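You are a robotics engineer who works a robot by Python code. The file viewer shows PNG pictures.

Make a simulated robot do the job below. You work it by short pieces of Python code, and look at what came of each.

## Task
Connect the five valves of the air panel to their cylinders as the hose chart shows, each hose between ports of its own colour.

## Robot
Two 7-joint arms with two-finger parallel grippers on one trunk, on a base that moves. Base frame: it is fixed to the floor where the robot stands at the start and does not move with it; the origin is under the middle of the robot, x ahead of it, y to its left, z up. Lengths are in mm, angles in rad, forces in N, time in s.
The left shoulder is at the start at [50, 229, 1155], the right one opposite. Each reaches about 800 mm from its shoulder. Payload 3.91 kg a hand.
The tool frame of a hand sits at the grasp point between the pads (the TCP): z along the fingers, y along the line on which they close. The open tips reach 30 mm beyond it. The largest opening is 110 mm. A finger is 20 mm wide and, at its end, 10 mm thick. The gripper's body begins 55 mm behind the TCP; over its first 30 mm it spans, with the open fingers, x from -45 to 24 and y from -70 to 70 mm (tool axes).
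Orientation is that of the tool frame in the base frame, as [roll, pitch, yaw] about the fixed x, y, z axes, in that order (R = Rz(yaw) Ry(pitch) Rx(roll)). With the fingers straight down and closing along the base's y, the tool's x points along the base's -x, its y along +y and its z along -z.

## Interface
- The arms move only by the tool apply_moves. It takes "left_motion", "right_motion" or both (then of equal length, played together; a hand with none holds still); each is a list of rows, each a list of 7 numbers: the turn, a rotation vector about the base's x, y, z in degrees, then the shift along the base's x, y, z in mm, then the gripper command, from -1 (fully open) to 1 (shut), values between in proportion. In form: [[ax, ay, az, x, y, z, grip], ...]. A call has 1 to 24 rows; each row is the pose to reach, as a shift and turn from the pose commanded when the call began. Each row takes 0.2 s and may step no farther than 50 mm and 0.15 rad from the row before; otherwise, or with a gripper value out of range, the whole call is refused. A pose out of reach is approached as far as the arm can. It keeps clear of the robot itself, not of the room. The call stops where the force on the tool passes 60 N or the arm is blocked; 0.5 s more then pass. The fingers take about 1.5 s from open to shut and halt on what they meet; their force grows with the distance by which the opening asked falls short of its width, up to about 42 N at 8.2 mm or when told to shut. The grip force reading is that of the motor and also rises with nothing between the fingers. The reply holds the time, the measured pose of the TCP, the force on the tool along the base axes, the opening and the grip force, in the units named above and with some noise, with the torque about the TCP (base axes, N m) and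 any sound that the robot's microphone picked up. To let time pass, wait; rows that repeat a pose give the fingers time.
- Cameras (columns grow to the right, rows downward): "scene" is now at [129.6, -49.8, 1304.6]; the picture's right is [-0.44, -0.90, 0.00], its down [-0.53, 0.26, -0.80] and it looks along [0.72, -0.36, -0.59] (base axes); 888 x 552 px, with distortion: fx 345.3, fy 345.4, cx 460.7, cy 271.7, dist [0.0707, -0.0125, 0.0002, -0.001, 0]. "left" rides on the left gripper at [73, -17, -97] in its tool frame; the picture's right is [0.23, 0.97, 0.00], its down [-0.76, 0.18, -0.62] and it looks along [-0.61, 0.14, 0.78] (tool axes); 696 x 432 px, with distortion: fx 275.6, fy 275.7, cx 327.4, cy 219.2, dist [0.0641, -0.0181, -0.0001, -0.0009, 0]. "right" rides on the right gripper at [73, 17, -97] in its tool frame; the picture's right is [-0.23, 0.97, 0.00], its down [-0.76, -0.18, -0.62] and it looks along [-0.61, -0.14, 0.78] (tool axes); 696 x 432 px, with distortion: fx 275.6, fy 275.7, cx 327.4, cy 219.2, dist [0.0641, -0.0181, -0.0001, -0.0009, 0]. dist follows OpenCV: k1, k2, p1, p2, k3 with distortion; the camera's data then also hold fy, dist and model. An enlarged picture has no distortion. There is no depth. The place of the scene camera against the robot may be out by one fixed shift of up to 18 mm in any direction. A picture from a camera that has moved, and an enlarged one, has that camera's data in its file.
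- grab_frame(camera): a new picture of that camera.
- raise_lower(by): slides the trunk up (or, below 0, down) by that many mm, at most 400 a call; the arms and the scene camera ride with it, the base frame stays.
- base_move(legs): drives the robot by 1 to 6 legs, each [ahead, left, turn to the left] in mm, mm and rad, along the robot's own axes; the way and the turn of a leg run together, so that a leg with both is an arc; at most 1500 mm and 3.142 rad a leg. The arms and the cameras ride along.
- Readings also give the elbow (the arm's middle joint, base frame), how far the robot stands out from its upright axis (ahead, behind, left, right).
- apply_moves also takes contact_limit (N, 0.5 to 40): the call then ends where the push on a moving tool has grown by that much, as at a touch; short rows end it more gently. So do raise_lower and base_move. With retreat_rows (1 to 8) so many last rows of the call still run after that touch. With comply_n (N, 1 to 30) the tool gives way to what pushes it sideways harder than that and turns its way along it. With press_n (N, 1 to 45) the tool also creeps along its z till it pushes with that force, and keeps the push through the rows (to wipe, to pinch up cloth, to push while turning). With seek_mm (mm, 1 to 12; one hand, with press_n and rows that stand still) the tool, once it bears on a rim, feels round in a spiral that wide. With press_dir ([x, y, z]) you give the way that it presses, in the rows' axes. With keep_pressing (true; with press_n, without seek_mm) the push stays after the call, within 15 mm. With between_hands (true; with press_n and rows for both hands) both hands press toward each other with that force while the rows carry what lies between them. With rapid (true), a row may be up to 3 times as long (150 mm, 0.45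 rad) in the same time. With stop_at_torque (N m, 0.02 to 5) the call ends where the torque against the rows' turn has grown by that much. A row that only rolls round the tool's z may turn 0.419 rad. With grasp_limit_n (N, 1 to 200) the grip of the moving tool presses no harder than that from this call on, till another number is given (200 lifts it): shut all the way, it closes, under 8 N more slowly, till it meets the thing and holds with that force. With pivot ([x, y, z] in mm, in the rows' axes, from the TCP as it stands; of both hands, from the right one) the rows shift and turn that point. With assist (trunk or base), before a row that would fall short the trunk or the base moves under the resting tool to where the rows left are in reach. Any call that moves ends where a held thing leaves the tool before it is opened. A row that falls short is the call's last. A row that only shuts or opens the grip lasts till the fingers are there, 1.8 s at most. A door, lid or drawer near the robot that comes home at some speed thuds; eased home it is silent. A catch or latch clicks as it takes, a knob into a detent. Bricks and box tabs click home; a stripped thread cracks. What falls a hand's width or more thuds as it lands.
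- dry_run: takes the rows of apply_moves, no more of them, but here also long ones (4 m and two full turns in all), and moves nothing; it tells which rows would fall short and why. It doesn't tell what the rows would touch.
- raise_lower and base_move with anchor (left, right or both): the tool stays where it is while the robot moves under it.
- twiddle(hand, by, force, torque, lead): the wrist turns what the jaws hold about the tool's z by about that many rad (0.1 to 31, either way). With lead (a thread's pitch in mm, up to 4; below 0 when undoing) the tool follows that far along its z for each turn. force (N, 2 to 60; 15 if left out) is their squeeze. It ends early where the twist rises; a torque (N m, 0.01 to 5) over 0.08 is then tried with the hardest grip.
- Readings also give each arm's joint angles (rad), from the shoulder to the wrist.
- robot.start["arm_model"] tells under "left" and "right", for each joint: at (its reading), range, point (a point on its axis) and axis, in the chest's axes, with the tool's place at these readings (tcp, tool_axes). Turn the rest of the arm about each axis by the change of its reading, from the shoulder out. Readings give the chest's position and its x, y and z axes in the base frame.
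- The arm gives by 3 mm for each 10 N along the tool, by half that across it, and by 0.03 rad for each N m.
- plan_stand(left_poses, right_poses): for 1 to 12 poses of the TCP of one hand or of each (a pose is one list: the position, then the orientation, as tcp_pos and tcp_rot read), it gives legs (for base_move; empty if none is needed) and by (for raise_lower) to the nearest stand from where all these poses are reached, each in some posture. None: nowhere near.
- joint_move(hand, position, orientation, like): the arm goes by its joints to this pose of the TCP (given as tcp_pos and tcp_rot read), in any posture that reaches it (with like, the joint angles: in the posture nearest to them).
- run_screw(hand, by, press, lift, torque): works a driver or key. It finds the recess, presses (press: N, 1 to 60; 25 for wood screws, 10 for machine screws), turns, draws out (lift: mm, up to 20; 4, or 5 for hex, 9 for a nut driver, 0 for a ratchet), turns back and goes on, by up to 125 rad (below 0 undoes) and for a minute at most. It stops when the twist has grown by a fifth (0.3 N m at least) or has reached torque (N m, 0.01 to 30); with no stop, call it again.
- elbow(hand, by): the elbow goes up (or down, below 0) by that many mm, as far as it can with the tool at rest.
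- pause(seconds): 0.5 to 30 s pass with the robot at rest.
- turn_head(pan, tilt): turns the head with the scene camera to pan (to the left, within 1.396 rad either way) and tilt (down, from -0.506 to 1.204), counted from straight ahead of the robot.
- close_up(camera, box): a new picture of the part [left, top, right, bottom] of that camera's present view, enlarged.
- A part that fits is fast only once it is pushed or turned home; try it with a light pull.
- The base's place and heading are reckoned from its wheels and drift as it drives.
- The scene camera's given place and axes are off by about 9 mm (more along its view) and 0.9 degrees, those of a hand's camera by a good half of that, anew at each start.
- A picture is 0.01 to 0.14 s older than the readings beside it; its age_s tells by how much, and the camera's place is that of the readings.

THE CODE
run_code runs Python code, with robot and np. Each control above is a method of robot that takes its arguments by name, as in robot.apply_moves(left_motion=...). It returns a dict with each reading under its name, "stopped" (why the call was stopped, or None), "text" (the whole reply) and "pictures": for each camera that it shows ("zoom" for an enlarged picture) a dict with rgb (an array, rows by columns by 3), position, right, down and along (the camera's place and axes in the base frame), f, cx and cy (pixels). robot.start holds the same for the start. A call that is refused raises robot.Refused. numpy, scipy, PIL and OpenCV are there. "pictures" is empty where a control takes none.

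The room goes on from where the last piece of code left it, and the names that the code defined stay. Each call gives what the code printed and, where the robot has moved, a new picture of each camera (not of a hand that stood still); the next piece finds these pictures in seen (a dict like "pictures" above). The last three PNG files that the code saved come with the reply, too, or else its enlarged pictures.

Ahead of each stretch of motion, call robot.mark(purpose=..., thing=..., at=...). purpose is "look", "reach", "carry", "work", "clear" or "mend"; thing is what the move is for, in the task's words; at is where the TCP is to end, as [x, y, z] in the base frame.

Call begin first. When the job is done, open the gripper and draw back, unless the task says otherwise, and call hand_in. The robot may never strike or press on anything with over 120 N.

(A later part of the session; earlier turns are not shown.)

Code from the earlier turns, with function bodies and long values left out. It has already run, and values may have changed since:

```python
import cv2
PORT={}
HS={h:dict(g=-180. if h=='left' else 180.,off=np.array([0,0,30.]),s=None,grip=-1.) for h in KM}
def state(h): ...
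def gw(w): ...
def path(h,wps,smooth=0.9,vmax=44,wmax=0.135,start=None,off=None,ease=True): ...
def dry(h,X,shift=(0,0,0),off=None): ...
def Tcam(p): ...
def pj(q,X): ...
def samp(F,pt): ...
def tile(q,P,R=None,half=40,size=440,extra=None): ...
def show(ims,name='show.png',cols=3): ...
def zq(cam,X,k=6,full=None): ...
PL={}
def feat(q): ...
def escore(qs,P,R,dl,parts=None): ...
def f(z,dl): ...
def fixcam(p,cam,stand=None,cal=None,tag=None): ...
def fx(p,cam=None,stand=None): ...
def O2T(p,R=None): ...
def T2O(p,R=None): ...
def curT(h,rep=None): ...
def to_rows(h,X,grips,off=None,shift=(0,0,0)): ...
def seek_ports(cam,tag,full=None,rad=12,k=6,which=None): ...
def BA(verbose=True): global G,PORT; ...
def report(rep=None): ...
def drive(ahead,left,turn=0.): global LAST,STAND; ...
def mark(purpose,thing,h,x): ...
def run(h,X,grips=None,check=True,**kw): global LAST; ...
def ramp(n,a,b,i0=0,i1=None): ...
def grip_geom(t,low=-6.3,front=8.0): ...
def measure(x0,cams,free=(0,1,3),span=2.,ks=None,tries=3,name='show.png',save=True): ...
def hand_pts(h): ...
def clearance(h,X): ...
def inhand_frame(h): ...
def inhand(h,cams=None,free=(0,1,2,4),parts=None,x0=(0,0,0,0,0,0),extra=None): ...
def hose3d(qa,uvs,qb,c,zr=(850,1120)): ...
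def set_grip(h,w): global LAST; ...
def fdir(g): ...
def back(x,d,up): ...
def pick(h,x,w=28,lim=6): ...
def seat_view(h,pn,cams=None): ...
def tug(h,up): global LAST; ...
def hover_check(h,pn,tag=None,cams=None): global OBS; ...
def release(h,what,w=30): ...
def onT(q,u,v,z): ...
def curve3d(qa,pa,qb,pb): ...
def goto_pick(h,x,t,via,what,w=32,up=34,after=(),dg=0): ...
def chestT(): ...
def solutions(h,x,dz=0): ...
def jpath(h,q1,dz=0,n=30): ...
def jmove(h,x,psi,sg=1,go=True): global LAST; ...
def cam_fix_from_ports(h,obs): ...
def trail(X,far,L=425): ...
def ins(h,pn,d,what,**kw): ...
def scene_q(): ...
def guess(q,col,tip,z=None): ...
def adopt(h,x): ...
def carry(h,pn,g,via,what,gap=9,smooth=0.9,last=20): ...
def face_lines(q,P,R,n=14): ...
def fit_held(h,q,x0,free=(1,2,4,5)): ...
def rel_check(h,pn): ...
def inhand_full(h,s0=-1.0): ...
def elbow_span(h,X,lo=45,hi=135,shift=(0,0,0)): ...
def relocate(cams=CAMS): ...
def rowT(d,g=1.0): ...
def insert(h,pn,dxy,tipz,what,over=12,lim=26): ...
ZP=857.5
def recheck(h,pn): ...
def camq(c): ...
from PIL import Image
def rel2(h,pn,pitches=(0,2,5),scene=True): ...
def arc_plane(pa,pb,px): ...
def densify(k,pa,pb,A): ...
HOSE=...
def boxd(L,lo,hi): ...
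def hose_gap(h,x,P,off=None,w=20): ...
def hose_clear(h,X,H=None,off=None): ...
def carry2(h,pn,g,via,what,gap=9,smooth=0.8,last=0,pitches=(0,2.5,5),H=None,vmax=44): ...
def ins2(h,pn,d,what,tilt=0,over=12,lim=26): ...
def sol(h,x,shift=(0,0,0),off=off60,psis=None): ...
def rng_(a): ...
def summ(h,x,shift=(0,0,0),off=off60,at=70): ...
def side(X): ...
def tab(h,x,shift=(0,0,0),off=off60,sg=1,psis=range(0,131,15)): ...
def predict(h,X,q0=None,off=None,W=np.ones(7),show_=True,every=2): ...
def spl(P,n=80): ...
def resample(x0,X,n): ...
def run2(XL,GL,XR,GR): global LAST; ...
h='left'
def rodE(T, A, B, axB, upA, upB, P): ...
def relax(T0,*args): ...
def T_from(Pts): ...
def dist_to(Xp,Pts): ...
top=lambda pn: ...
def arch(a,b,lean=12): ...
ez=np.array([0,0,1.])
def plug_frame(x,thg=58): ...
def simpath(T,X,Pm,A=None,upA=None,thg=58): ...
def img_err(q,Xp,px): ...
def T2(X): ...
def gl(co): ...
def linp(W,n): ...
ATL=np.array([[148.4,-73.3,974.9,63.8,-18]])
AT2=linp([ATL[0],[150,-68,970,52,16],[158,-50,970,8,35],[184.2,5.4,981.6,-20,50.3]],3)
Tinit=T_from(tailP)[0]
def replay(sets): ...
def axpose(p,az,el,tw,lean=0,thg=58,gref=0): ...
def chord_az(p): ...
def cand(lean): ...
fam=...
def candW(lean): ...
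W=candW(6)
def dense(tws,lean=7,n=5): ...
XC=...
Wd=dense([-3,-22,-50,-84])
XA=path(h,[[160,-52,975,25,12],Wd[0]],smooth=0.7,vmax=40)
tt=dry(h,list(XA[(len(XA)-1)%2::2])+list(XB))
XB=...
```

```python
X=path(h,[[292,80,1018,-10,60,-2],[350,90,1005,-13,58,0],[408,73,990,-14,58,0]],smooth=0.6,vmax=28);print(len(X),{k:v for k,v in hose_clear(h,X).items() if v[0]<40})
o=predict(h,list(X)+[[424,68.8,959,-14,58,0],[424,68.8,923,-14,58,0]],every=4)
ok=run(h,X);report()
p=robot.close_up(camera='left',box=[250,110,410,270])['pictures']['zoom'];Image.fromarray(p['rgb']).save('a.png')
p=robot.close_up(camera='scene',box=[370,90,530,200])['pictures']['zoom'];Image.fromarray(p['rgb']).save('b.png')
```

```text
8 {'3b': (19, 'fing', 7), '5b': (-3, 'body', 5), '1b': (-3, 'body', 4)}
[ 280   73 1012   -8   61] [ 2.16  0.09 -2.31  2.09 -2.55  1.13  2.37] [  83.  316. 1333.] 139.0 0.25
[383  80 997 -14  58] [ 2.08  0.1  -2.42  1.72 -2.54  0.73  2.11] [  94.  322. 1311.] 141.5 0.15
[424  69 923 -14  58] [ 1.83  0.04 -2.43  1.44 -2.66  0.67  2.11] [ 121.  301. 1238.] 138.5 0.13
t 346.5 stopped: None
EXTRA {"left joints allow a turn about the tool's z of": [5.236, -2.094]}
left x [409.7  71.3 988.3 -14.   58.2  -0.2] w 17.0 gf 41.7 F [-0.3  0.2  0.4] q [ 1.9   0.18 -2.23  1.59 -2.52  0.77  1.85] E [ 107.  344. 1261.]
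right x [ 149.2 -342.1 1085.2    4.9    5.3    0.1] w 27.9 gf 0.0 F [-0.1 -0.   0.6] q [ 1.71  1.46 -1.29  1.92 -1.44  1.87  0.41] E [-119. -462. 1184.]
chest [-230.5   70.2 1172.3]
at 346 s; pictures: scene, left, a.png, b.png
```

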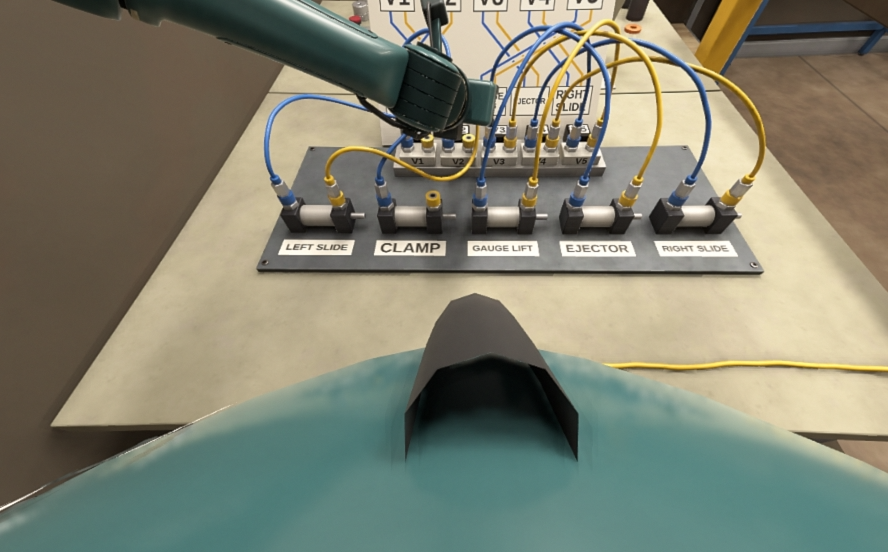

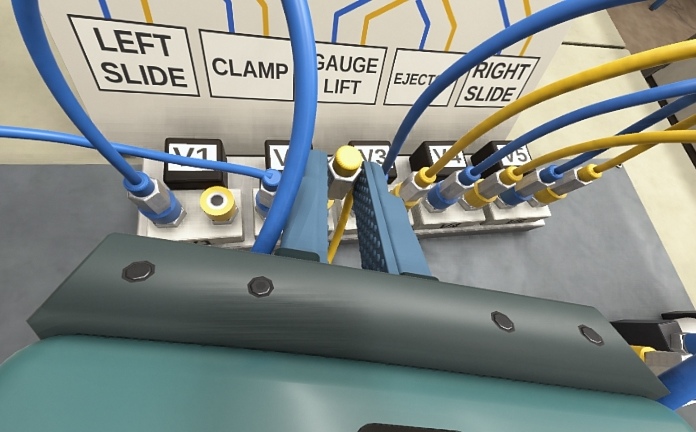

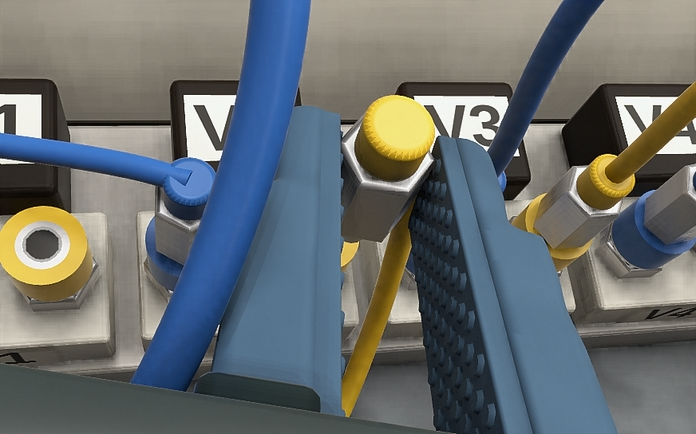

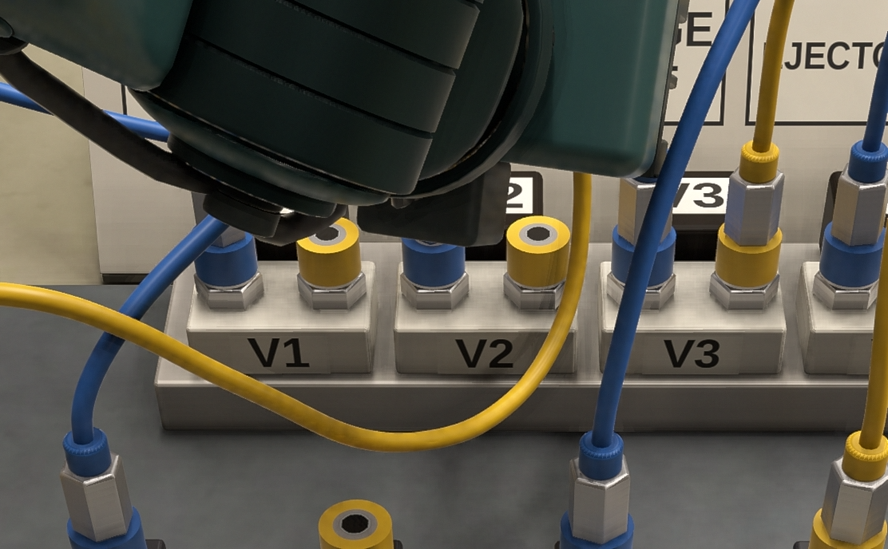

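```python
qs=scene_q();ql=camq('left')
S_=lambda x,y:(459+ (x-493.6)*0+0,0)
def fromzoom(box,W_,H_,pts):
    cx,cy=(box[0]+box[2])/2,(box[1]+box[3])/2;k=min(W_/(box[2]-box[0]),H_/(box[3]-box[1]));return [(cx+(x-W_/2)/k,cy+(y-H_/2)/k) for x,y in pts]
pa=robot.close_up(camera='left',box=[250,110,410,270])['pictures']['zoom'];qa=Tcam(fixcam(pa,'left'))
pb=robot.close_up(camera='scene',box=[370,90,530,200])['pictures']['zoom'];qb=Tcam(fixcam(pb,'scene'))
curve3d(qa,[(402,225),(396,255),(385,300),(365,360),(350,400)],qb,[(584,100),(583,180),(580,250),(567,320),(535,385),(480,428),(400,445),(300,410)])
print(state(h).round(1),PORT['V2y'].round(1))
```

```text
(402, 225) [[413.0, 55.0, 953.0]]
(396, 255) [[408.0, 55.0, 945.0]]
(385, 300) [[400.0, 55.0, 933.0]]
(365, 360) [[388.0, 59.0, 918.0]]
(350, 400) [[378.0, 63.0, 912.0]]
[409.7  71.3 988.3 -14.   58.2  -0.2] [424.1  68.8 926.5]
at 346 s; pictures: 1136_zoom.png, 1137_zoom.png
```

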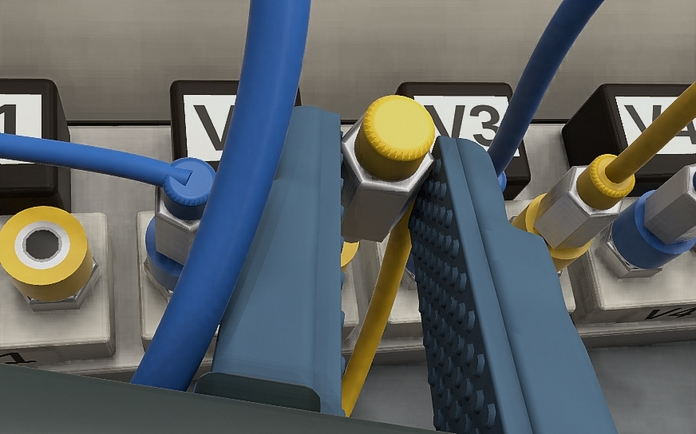

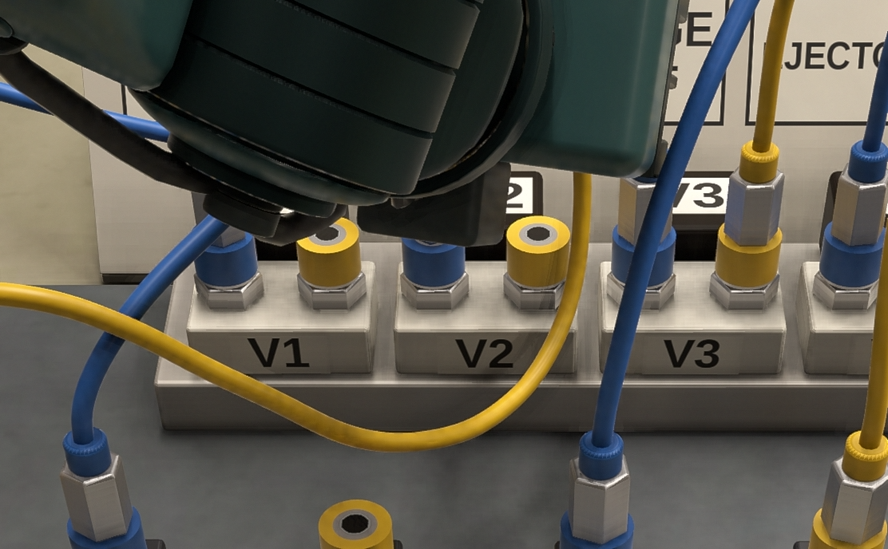

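```python
ds=carry2(h,'V2y',-14,[[420,69,975,-14,58]],'yellow hose plug to V2 yellow port',pitches=(-2.5,0,2.5),vmax=20)
```

```text
4 {'wall': 378.0, 'rail': 558.0, 'table': 116.0, 'chart': 63.0, 'ports': 26.0} {'3b': (7, 'fing', 2), '3y': (42, 'fing', 1), '4b': (78, 'fing', 1), '4y': (116, 'fing', 2), '5b': (-3, 'body', 0), '1b': (-4, 'wrist', 1)}
t 347.6 stopped: None
EXTRA {"left joints allow a turn about the tool's z of": [5.236, -1.92]}
left x [422.5  68.8 958.9 -14.   58.1  -0.1] w 17.0 gf 41.9 F [-0.1  0.2 -0.5] q [ 1.78  0.17 -2.19  1.49 -2.58  0.76  1.81] E [ 122.  341. 1225.]
right x [ 149.8 -342.1 1084.2    4.9    5.3    0.1] w 27.9 gf 0.0 F [0.3 0.3 0.1] q [ 1.71  1.46 -1.29  1.92 -1.44  1.87  0.41] E [-124. -463. 1184.]
chest [-230.8   69.4 1172.9]
in hand [ 0.   0.6  0.9  0.  -2.5 -2.2] 0.727
-2.5 d [ 1.5   0.6  -8.82]
in hand [ 0.   0.5  1.6  0.   0.  -1.8] 0.822
0 d [ 3.18  0.11 -8.8 ]
in hand [ 0.   0.5  1.9  0.   2.5 -1. ] 0.803
2.5 d [ 4.44 -0.17 -8.82]
at 348 s; pictures: scene, left, show.png
```

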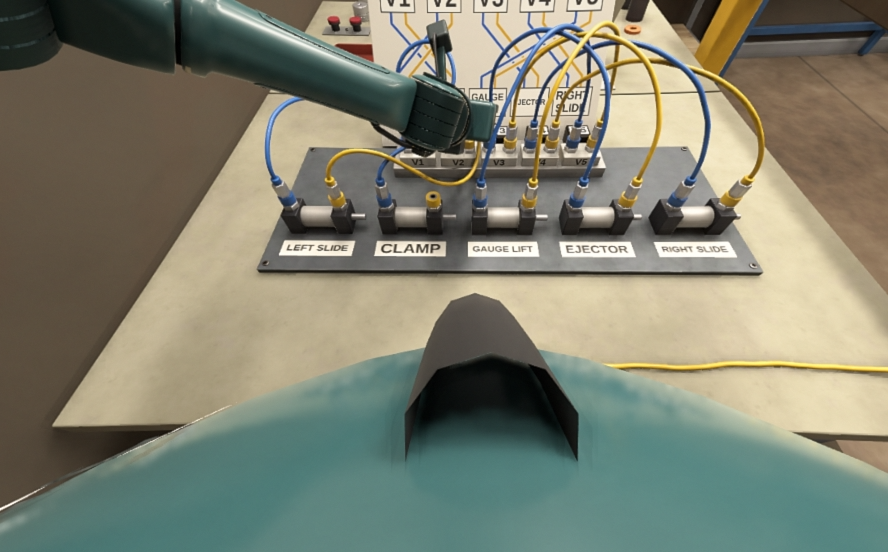

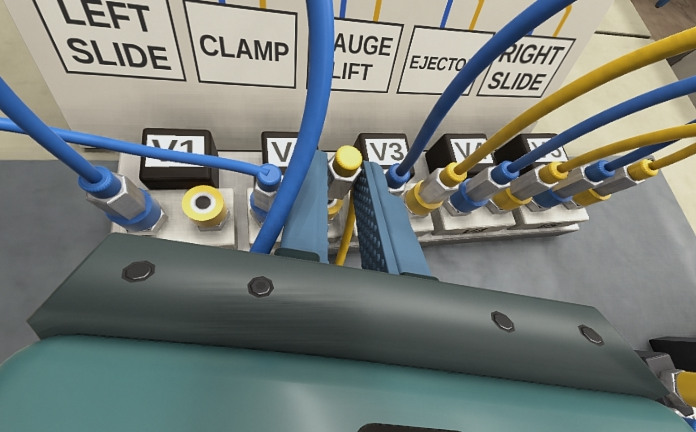

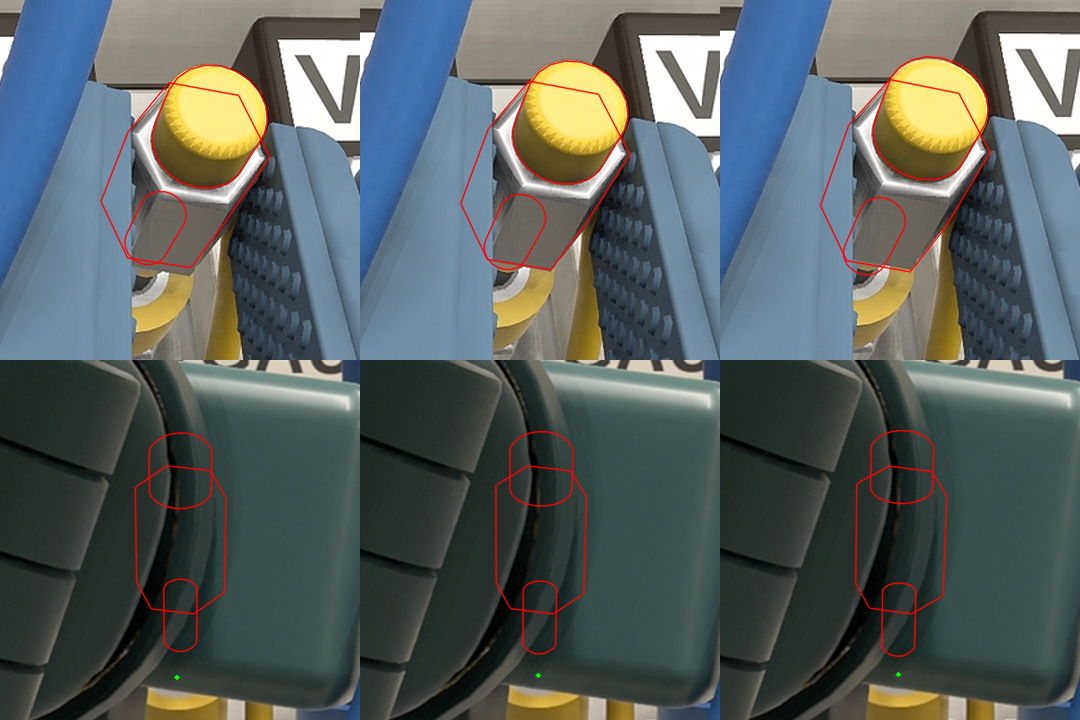

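```python
obs=seek_ports(h,'tmp',k=3,rad=6);print([o['id'] for o in obs])
for o in obs:
    qq=Tcam(fixcam(o['p'],o['cam']));print(o['id'],onT(qq,*o['uv'],PORT[o['id']][2]).round(2)-PORT[o['id']].round(2))
fr=inhand_frame(h);qq=zq(h,PORT['V2y'],3)
a_=np.linspace(0,2*np.pi,48);ringp=np.concatenate([PORT['V2y']+r_*np.c_[np.cos(a_),np.sin(a_),0*a_] for r_ in (3.7,10.5)])
qq1=zq(h,PORT['V1y'],3)
show([tile(qq,PORT['V2y'],None,size=500,half=22,extra=ringp),tile(qq1,PORT['V1y'],None,size=500,half=22,extra=ringp-PORT['V2y']+PORT['V1y'])])
```

```text
['V1y']
V1y [-1.91  0.29  0.  ]
at 348 s; pictures: show.png
```

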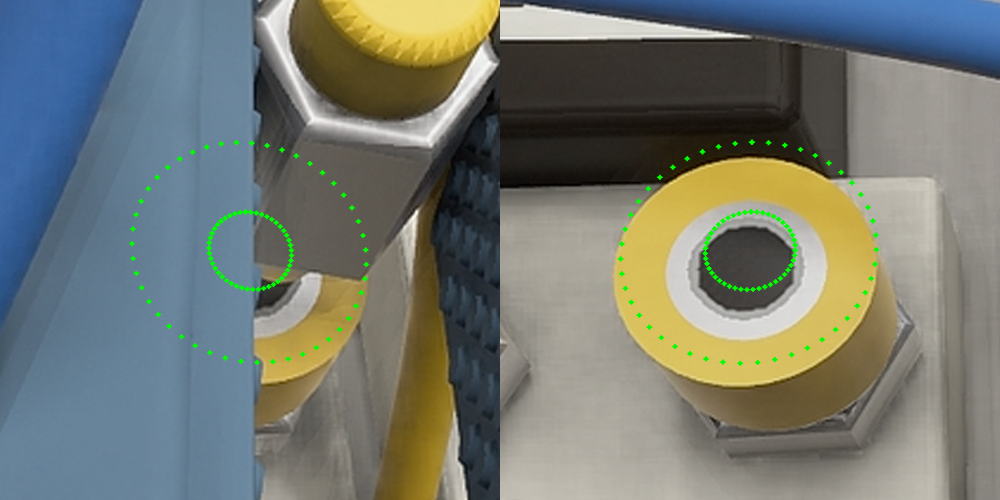

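```python
r=ins2(h,'V2y',np.array([1.4,0.35,-8.8]),'yellow hose plug into V2 yellow port');print(r);report()
```

```text
depth 12.7 moved [  0.8   1.5 -21.5  -0.1   1.6   0. ] F [ 0.5 -0.8 14.4] heard snap stopped None []
tug force [2.26, -3.74, -6.68] [2.3, -3.4, -7.4] rise 1.1 None
True
t 350.6 stopped: None
EXTRA {'left_mean force': [2.26, -3.74, -6.68], 'right_mean force': [-0.24, -0.42, -0.18], "left joints allow a turn about the tool's z of": [5.236, -1.92]}
left x [424.1  68.9 938.5 -14.1  57.9  -0.3] w 17.0 gf 42.5 F [ 3.4 -2.3 -7.4] q [ 1.74  0.17 -2.2   1.46 -2.63  0.75  1.84] E [ 121.  341. 1210.]
right x [ 151.  -344.2 1085.9    4.9    5.3    0.1] w 27.9 gf 0.1 F [-0.6  0.7 -0.5] q [ 1.71  1.46 -1.29  1.92 -1.44  1.87  0.41] E [-121. -467. 1186.]
chest [-228.6   70.9 1171.8]
at 351 s; pictures: scene, left
```

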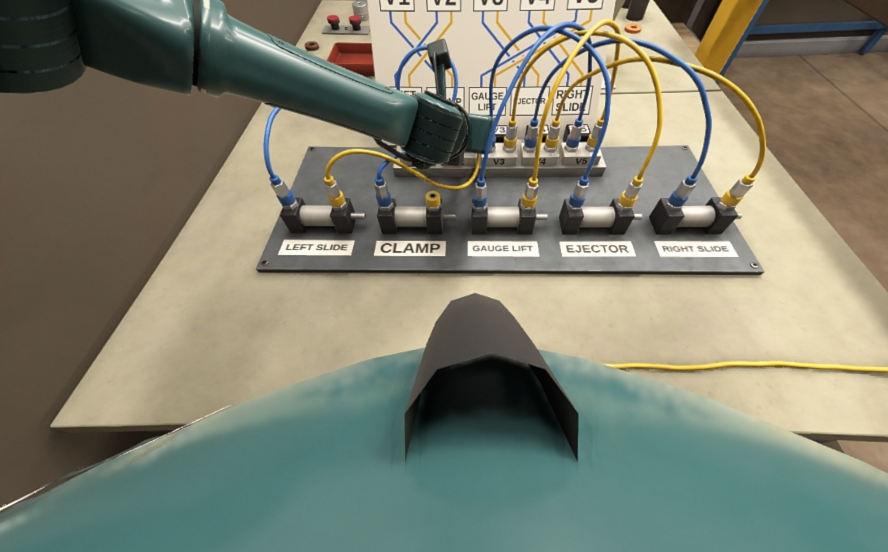

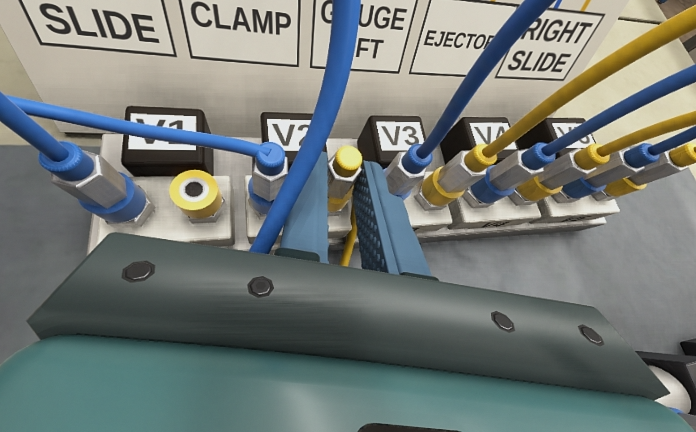

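```python
sL=state('left')
viaL=[back(sL,34,28),[345,92,1000,-13,58],[262,115,1008,-8,54],[205,215,1110,5,25],[215,290,1160,15,10]]
XL=path('left',viaL);print(len(XL),clearance('left',XL));o=predict('left',XL,every=4)
R3=PL['R3i_h'];hR='right'
for t_ in (55,58):
  for g_ in (12,18):
    offR,_=grip_geom(t_);gpR=np.array([R3[0],R3[1],ZP,R3[3]-180,t_-90,0])
    viaR=[[70,-110,990,-65,-22]]
    XR=path(hR,viaR+[back(gpR,-5,34)],off=offR)
    C3=[[52,-12,925,-82,-25],[105,85,1000,-25,10],[200,112,1005,12,42],[275,120,1000,g_,t_],[350,135,995,g_,t_],[412,139,980,g_,t_]]
    X=path(hR,C3+[[424,140.8,959,g_,t_]],start=gpR,off=offR,smooth=0.7)
    o=predict(hR,list(XR)+[gpR]+list(X)+[X[-1]-[0,0,36,0,0,0]],off=offR,show_=False);Q=np.array([a[1] for a in o])
    print(t_,g_,len(XR),len(X),'qmin',Q.min(0).round(2),'qmax',Q.max(0).round(2),'end',Q[-1].round(2),o[-1][3],'Ez',min(a[2][2] for a in o).round(),{k:v for k,v in hose_clear(hR,X,off=offR).items() if v[0]<30})
    print('   ',dry(hR,list(XR[(len(XR)-1)%3::3])+[gpR]+list(X[(len(X)-1)%2::2])+[X[-1]-[0,0,38,0,0,0]],off=offR)[:130])
```

```text
12 {'wall': 186.0, 'rail': 562.0, 'table': 108.0, 'chart': 78.0, 'ports': 17.0}
[ 299  107 1006  -10   55] [ 2.    0.34 -2.16  2.06 -2.49  1.1   1.95] [  92.  393. 1286.] 123.00000000000001 0.37
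[ 216  200 1094    3   30] [ 2.32  0.64 -1.98  2.14 -1.56  1.26  1.5 ] [  12.  473. 1343.] 117.5 0.38
[ 215  290 1160   15   10] [ 2.38  0.77 -1.95  1.78 -1.15  1.6   1.17] [ -16.  506. 1336.] 107.5 0.41
55 12 15 24 qmin [ 1.29  0.02 -2.09  1.29 -2.49  0.71  0.51] qmax [ 1.93  1.44 -1.26  2.45 -1.17  1.9   2.86] end [ 1.63  0.02 -2.09  1.29 -2.49  0.86  1.7 ] 116.5 Ez 1125.0 {'5b': (-1, 'body', 20), '1b': (-15, 'wrist', 23)}
    right hand would fall short: row 16, 17, 18, 19 (row 16: the arm would meet the other arm; short by 71.0 mm and 0.14 rad; the last
55 18 15 24 qmin [ 1.29  0.08 -2.05  1.31 -2.53  0.71  0.51] qmax [ 1.93  1.44 -1.26  2.45 -1.17  1.9   2.86] end [ 1.61  0.08 -2.05  1.31 -2.53  0.77  1.6 ] 113.5 Ez 1125.0 {'5b': (-3, 'body', 20), '1b': (-4, 'wrist', 23)}
    right hand would fall short: row 16, 17, 18, 19 (row 16: the arm would meet the other arm; short by 71.0 mm and 0.157 rad; the las
58 12 15 24 qmin [ 1.32  0.03 -2.09  1.3  -2.59  0.77  0.51] qmax [ 1.92  1.44 -1.32  2.45 -1.17  1.9   2.89] end [ 1.62  0.03 -2.09  1.3  -2.59  0.88  1.76] 116.00000000000001 Ez 1127.0 {'5b': (-2, 'body', 21), '1b': (-10, 'wrist', 23)}
    right hand would fall short: row 16, 17, 18, 19 (row 16: the arm would meet the other arm; short by 71.0 mm and 0.157 rad; the las
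58 18 15 24 qmin [ 1.32  0.09 -2.06  1.33 -2.64  0.77  0.51] qmax [ 1.92  1.44 -1.32  2.45 -1.17  1.9   2.89] end [ 1.6   0.09 -2.06  1.33 -2.64  0.79  1.69] 113.5 Ez 1127.0 {'5b': (-3, 'body', 20), '1b': (-3, 'body', 21)}
    right hand would fall short: row 16, 17, 18, 19 (row 16: the arm would meet the other arm; short by 70.0 mm and 0.175 rad; the las
at 351 s; pictures: scene
```

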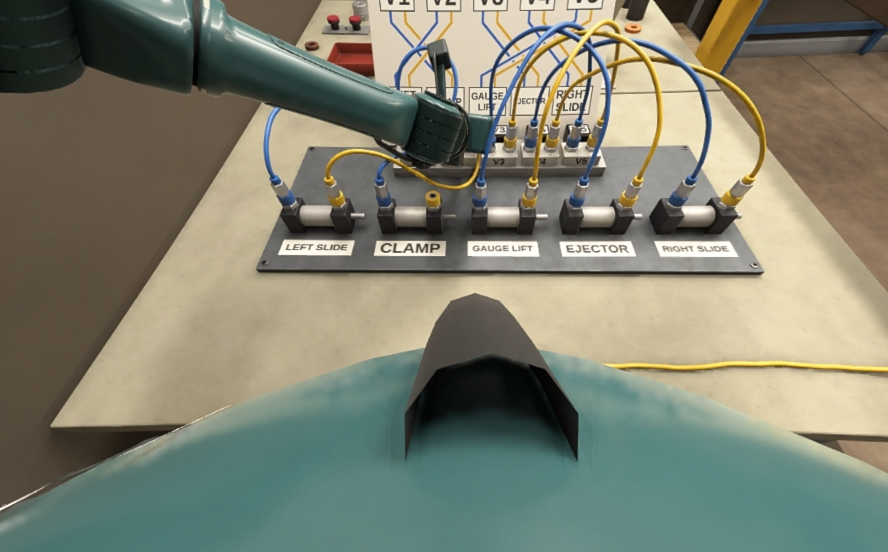

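```python
for end in ([[240,140,1090,0,38],[290,215,1180,15,22]],[[240,135,1090,0,38],[300,205,1190,25,15]],[[240,140,1090,0,38],[340,260,1190,20,16]]):
    viaL=[back(sL,34,28),[345,92,1000,-13,58],[258,115,1010,-8,54]]+end
    XL=path('left',viaL);o=predict('left',XL,show_=False);print(len(XL),'Evmax',max(a[2][1] for a in o).round(),o[-1][1].round(2),{k:v for k,v in hose_clear('left',XL[6:]).items() if v[0]<50})
```

```text
11 Evmax 437.0 [ 2.29  0.49 -1.89  1.57 -1.31  1.51  1.25] {}
13 Evmax 419.0 [ 2.25  0.38 -1.88  1.34 -1.21  1.62  1.3 ] {}
13 Evmax 440.0 [ 2.21  0.44 -1.89  1.22 -1.27  1.6   1.04] {'1b': (47, 'fing', 0)}
at 351 s; pictures: none, as the robot has not moved
```

```python
release('left','yellow hose plug in V2 yellow port',24)
sL=state('left');viaL=[back(sL,34,28),[345,92,1000,-13,58],[258,115,1010,-8,54],[240,135,1090,0,38],[300,205,1190,25,15]]
XL=path('left',viaL,smooth=0.7,vmax=36)
h='right';t=58;HS[h]['off'],HS[h]['s']=grip_geom(t);HS[h]['th']=t
gpR=np.array([R3[0],R3[1],ZP,R3[3]-180,t-90,0])
XR=path(h,[[70,-110,990,-65,-22],back(gpR,-5,34)]);print(len(XL),len(XR))
mark('reach','last yellow hose plug',h,gpR)
ok=run2(XL,gw(24),XR,gw(28));print(ok);report()
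x,ims=measure(R3,['right'],span=4.,save=False);R3h=x
ims+=[cv2.resize(a,(400,400)) for a in seat_view('right','V2y',['scene'])];show(ims)
```

```text
14 15
True
t 355.6 stopped: None
EXTRA {"left joints allow a turn about the tool's z of": [4.363, -1.745], "right joints allow a turn about the tool's z of": [0.175, -5.934]}
left x [ 297.   205.7 1192.5   24.5   15.2    0.3] w 23.7 gf 0.0 F [-0.4  0.1  0.1] q [ 2.24  0.39 -1.86  1.35 -1.23  1.63  1.3 ] E [  48.  403. 1355.]
right x [ 47.6 -31.4 892.7 -90.  -31.9   0.2] w 27.9 gf 0.0 F [ 0.8 -0.4  0.4] q [ 1.21  1.16 -1.62  2.44 -1.8   0.91  2.83] E [ -39. -431. 1121.]
chest [-230.5   70.8 1175.9]
plug [ 51.73 -22.61 858.3   89.99   0.     0.  ] 0.448
at 356 s; pictures: scene, right, left, show.png
```

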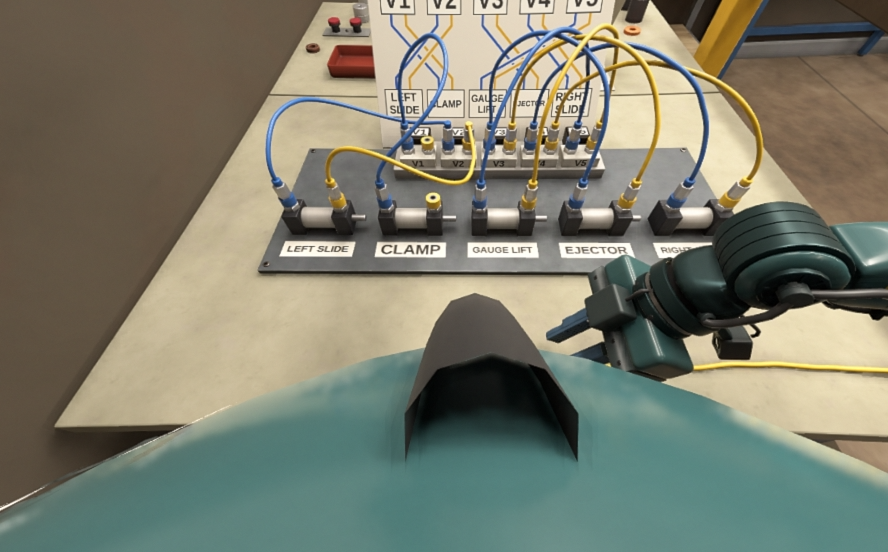

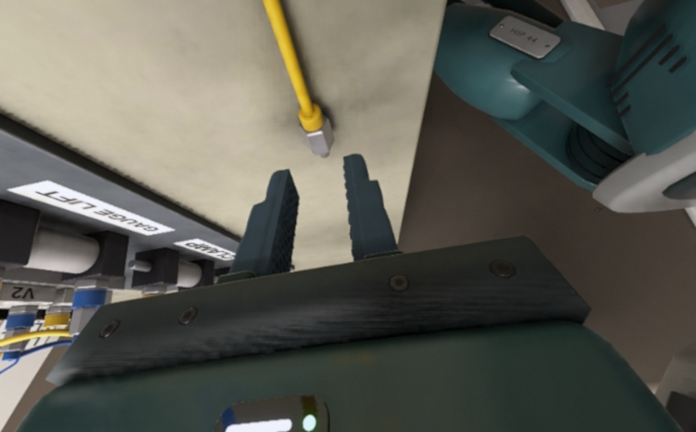

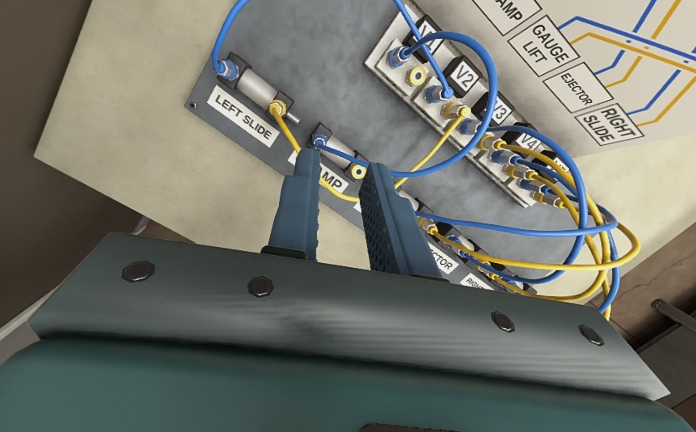

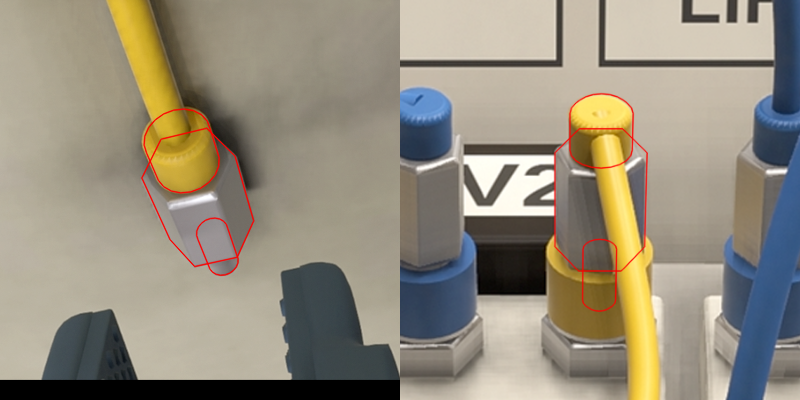

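```python
pa=robot.close_up(camera='left',box=[250,20,520,230])['pictures']['zoom'];qa=Tcam(fixcam(pa,'left'));Image.fromarray(pa['rgb']).save('a.png')
pb=robot.close_up(camera='scene',box=[300,20,520,240])['pictures']['zoom'];qb=Tcam(fixcam(pb,'scene'));Image.fromarray(pb['rgb']).save('b.png')
```

```text
at 356 s; pictures: a.png, b.png
```

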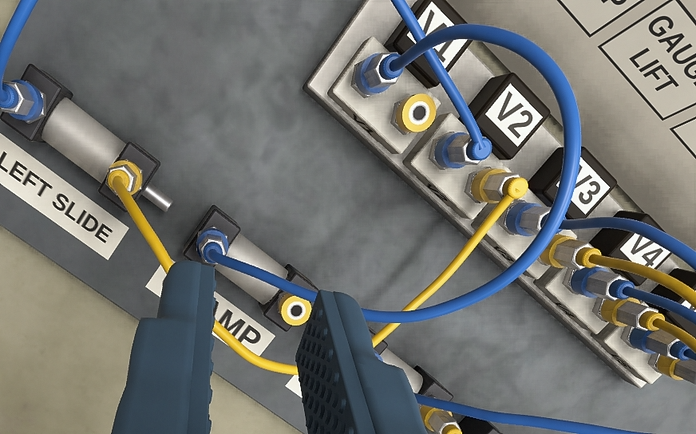

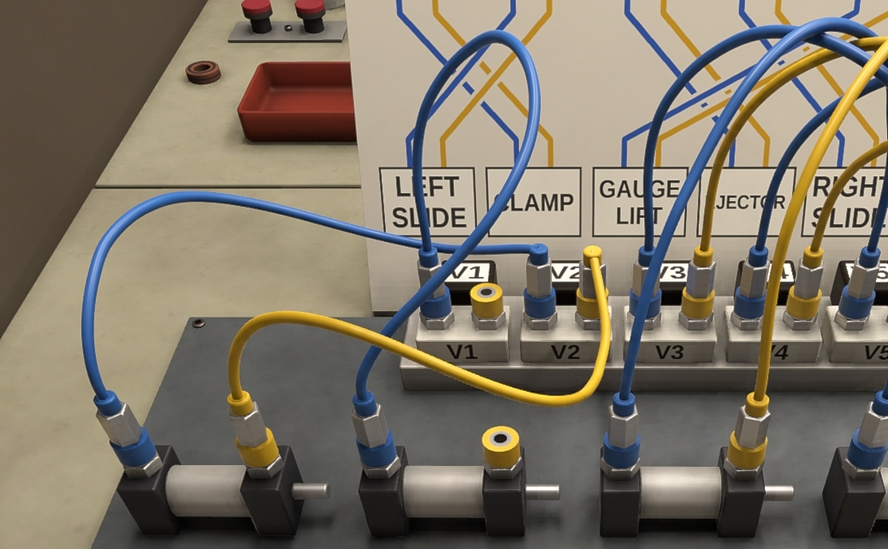

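```python
curve3d(qa,[(130,205),(160,255),(220,332),(260,360),(295,369),(385,333),(420,298),(460,255),(495,212)],qb,[(238,395),(236,350),(258,322),(300,317),(350,332),(420,360),(490,388),(550,402),(590,390),(605,340),(602,290),(594,255)])
print()
curve3d(qa,[(230,262),(290,287),(380,316),(440,314),(500,283),(550,222),(572,150),(560,85),(520,45),(460,31),(415,48)],qb,[(363,395),(368,360),(400,315),(445,265),(490,215),(525,160),(535,100),(520,52),(495,35),(465,50),(435,95),(420,160),(425,240)])
```

```text
(130, 205) [[277.0, 253.0, 997.0]]
(160, 255) [[268.0, 226.0, 1017.0]]
(220, 332) [[252.0, 175.0, 1014.0]]
(260, 360) [[250.0, 142.0, 999.0]]
(295, 369) [[255.0, 115.0, 981.0]]
(385, 333) [[306.0, 68.0, 945.0]]
(420, 298) [[338.0, 63.0, 938.0]]
(460, 255) [[376.0, 60.0, 937.0]]
(495, 212) [[409.0, 62.0, 938.0]]

(230, 262) [[284.0, 189.0, 981.0]]
(290, 287) [[296.0, 159.0, 1013.0]]
(380, 316) [[314.0, 120.0, 1045.0], [314.0, 142.0, 1099.0]]
(440, 314) [[332.0, 104.0, 1061.0], [329.0, 128.0, 1112.0]]
(500, 283) [[358.0, 99.0, 1075.0], [352.0, 117.0, 1109.0]]
(550, 222) [[388.0, 104.0, 1081.0], [384.0, 110.0, 1093.0]]
(572, 150) [[424.0, 102.0, 1048.0], [409.0, 121.0, 1087.0]]
(560, 85) [[456.0, 110.0, 1003.0], [426.0, 138.0, 1075.0]]
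(520, 45) [[471.0, 129.0, 966.0], [434.0, 155.0, 1055.0]]
(460, 31) [[465.0, 155.0, 939.0], [434.0, 172.0, 1021.0]]
(415, 48) [[444.0, 169.0, 934.0], [429.0, 178.0, 984.0]]
at 356 s; pictures: none, as the robot has not moved
```

```python
HOSE['1b']=spl([PORT['CLb']+[0,0,10],top('CLb'),(284,189,981),(296,159,1013),(314,120,1045),(332,104,1061),(358,99,1075),(388,104,1081),(409,121,1087),(426,138,1075),(434,155,1055),(434,172,1021),(429,178,984),top('V1b'),PORT['V1b']+[0,0,10]])
HOSE['2y']=spl([top('LSy'),(277,253,997),(268,226,1017),(252,175,1014),(250,142,999),(255,115,981),(277,85,960),(306,68,945),(338,63,938),(376,60,937),(409,62,938),top('V2y')])
ok=pick(h,[51.4,-23.2,ZP,90.0],28);print(ok)
xi,a=inhand_full(h);show([a])
```

```text
at pick [ 1.3  0.2 -0.3  0.1  0.1  0.2] None
width 16.9
True
in hand [-1.  -1.8  0.9  0.   3.2  1.7] 0.576
at 358 s; pictures: scene, right, show.png
```

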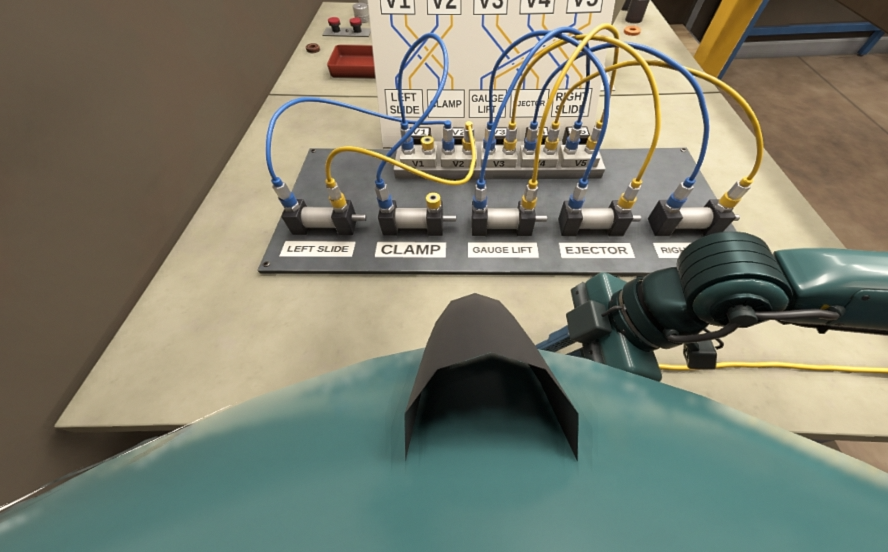

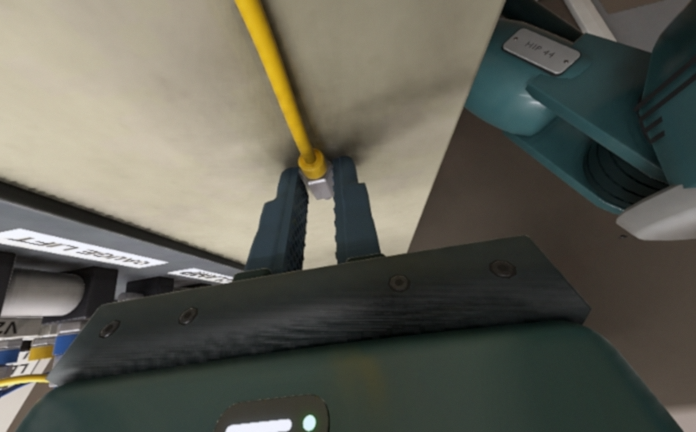

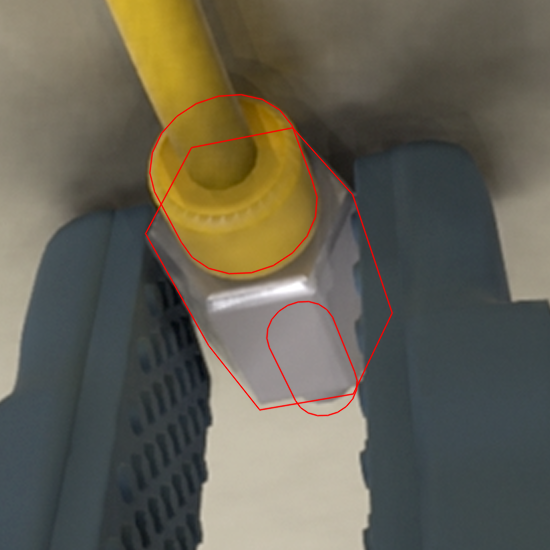

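```python
adopt(h,xi*[1,0.5,0.4,0,0,1]);t=HS[h]['th']
ENT=[255,97,1020,10,t]
for nm,C3 in (('swoop',[[58,5,915,-85,-27],[100,205,1010,-60,-10],[170,160,1115,-10,25],ENT]),('hi',[[58,-5,925,-84,-26],[100,130,1060,-50,-5],[150,135,1160,-15,18],ENT]),('mid',[[58,0,920,-84,-26],[100,180,1050,-50,-5],[165,165,1130,-8,28],ENT])):
    X=path(h,C3,smooth=0.7);X2=path(h,[[320,103,1005,10,t],[375,122,988,12,t],[412,137,975,14,t],[424,140.8,959,14,t]],start=X[-1],smooth=0.6)
    o=predict(h,list(X)+list(X2)+[X2[-1]-[0,0,36,0,0,0]],show_=False);Q=np.array([a[1] for a in o])
    print(nm,len(X),'qmin',Q.min(0).round(2),'qmax',Q.max(0).round(2),'end',Q[-1].round(2),{k:v for k,v in hose_clear(h,X).items() if v[0]<30},[trail(X,[47.5,-467.7],L=L_)[-1].round().tolist() for L_ in (390,425)])
    print('   ',dry(h,list(X[(len(X)-1)%2::2])+list(X2)+[X2[-1]-[0,0,38,0,0,0]])[:130])
```

```text
swoop 21 qmin [ 1.17 -0.11 -1.98  1.3  -2.66  0.88  1.6 ] qmax [ 1.9   1.05 -1.45  2.39 -1.41  1.8   2.98] end [ 1.53  0.08 -1.98  1.3  -2.66  0.88  1.66] {'2y': (20, 'fing', 20)} [[75.0, -94.0], [70.0, -142.0]]
    every row is in reach
hi 20 qmin [ 1.18  0.03 -1.99  1.3  -2.66  0.87  1.61] qmax [ 1.97  1.06 -1.37  2.4  -1.31  1.86  2.89] end [ 1.54  0.07 -1.99  1.3  -2.66  0.87  1.66] {'2y': (20, 'fing', 19)} [[84.0, -79.0], [78.0, -134.0]]
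    every row is in reach
mid 20 qmin [ 1.18 -0.09 -2.01  1.3  -2.65  0.87  1.62] qmax [ 1.95  1.06 -1.43  2.39 -1.36  1.81  2.93] end [ 1.55  0.07 -2.01  1.3  -2.65  0.87  1.68] {'2y': (20, 'fing', 19)} [[79.0, -77.0], [74.0, -127.0]]
    every row is in reach
at 358 s; pictures: scene
```

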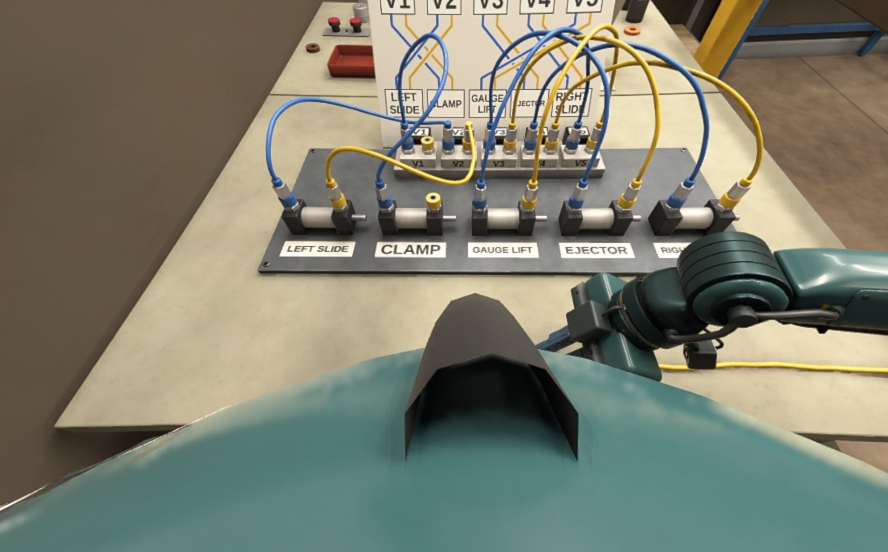

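```python
X=path(h,[[58,0,920,-84,-26],[100,180,1045,-50,-5],[165,165,1120,-8,28],ENT],smooth=0.7)
mark('carry','last yellow hose plug to V1 yellow port',h,np.array([424,140.8,938,14,t,0]))
ok=run(h,X);report()
```

```text
t 362.5 stopped: None
EXTRA {"right joints allow a turn about the tool's z of": [1.571, -2.618]}
left x [ 297.4  206.2 1192.5   24.6   15.2    0.3] w 23.7 gf 0.0 F [ 0.1  0.3 -0.2] q [ 2.26  0.38 -1.88  1.34 -1.21  1.63  1.29] E [  45.  402. 1353.]
right x [ 254.1   97.2 1019.2   10.    57.9    0. ] w 16.9 gf 41.7 F [ 0.2  0.9 -0.4] q [ 1.91  0.22 -2.    2.11 -2.48  1.38  2.  ] E [ 114. -205. 1268.]
chest [-231.    70.7 1172.7]
at 362 s; pictures: scene, right
```

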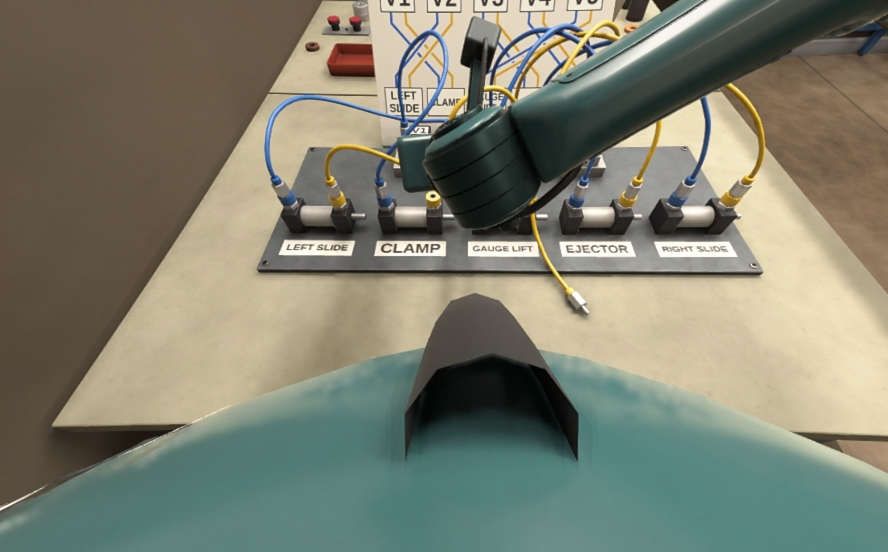

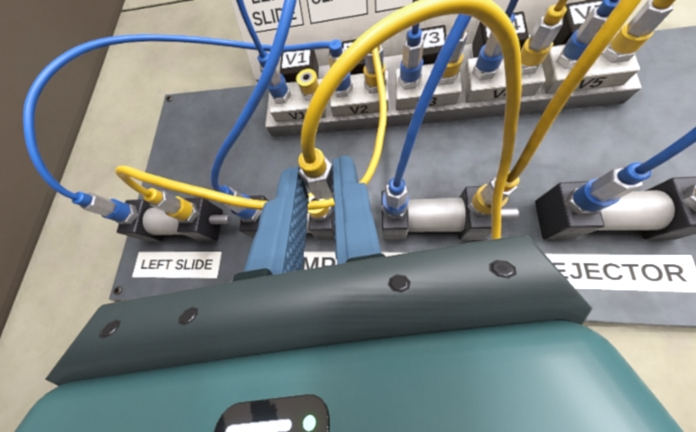

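```python
ds=carry2(h,'V1y',12,[[320,103,1003,9,t],[375,122,986,10,t],[412,137,973,12,t]],'last yellow hose plug to V1 yellow port',smooth=0.6,vmax=28)
```

```text
9 {'wall': 350.0, 'rail': 551.0, 'table': 116.0, 'chart': 63.0, 'ports': 26.0} {'3b': (48, 'body', 8), '3y': (71, 'body', 8), '4b': (103, 'body', 8), '4y': (142, 'body', 8), '5b': (-3, 'body', 4), '1b': (-22, 'wrist', 8), '2y': (-3, 'body', 4)}
t 364.7 stopped: None
EXTRA {"right joints allow a turn about the tool's z of": [1.745, -5.061]}
left x [ 297.3  206.  1192.6   24.6   15.2    0.3] w 23.7 gf 0.1 F [-0.3  0.5 -0.4] q [ 2.26  0.38 -1.88  1.35 -1.21  1.62  1.29] E [  46.  403. 1356.]
right x [424.2 140.3 958.7  12.1  58.   -0.2] w 16.9 gf 41.9 F [-0.4 -0.3  0.1] q [ 1.69  0.04 -2.07  1.33 -2.51  0.88  1.72] E [ 134. -149. 1202.]
chest [-229.3   70.  1174.3]
in hand [ 0.  -1.  -2.4  0.   0.   6.8] 0.519
0 d [-2.15 -0.98 -8.67]
in hand [ 0.  -1.2 -2.2  0.   2.5  1.9] 0.568
2.5 d [-0.93 -0.9  -8.69]
in hand [ 0.  -1.1 -1.4  0.   5.   1.2] 0.597
5 d [ 0.84 -0.41 -8.76]
at 365 s; pictures: scene, right, show.png
```

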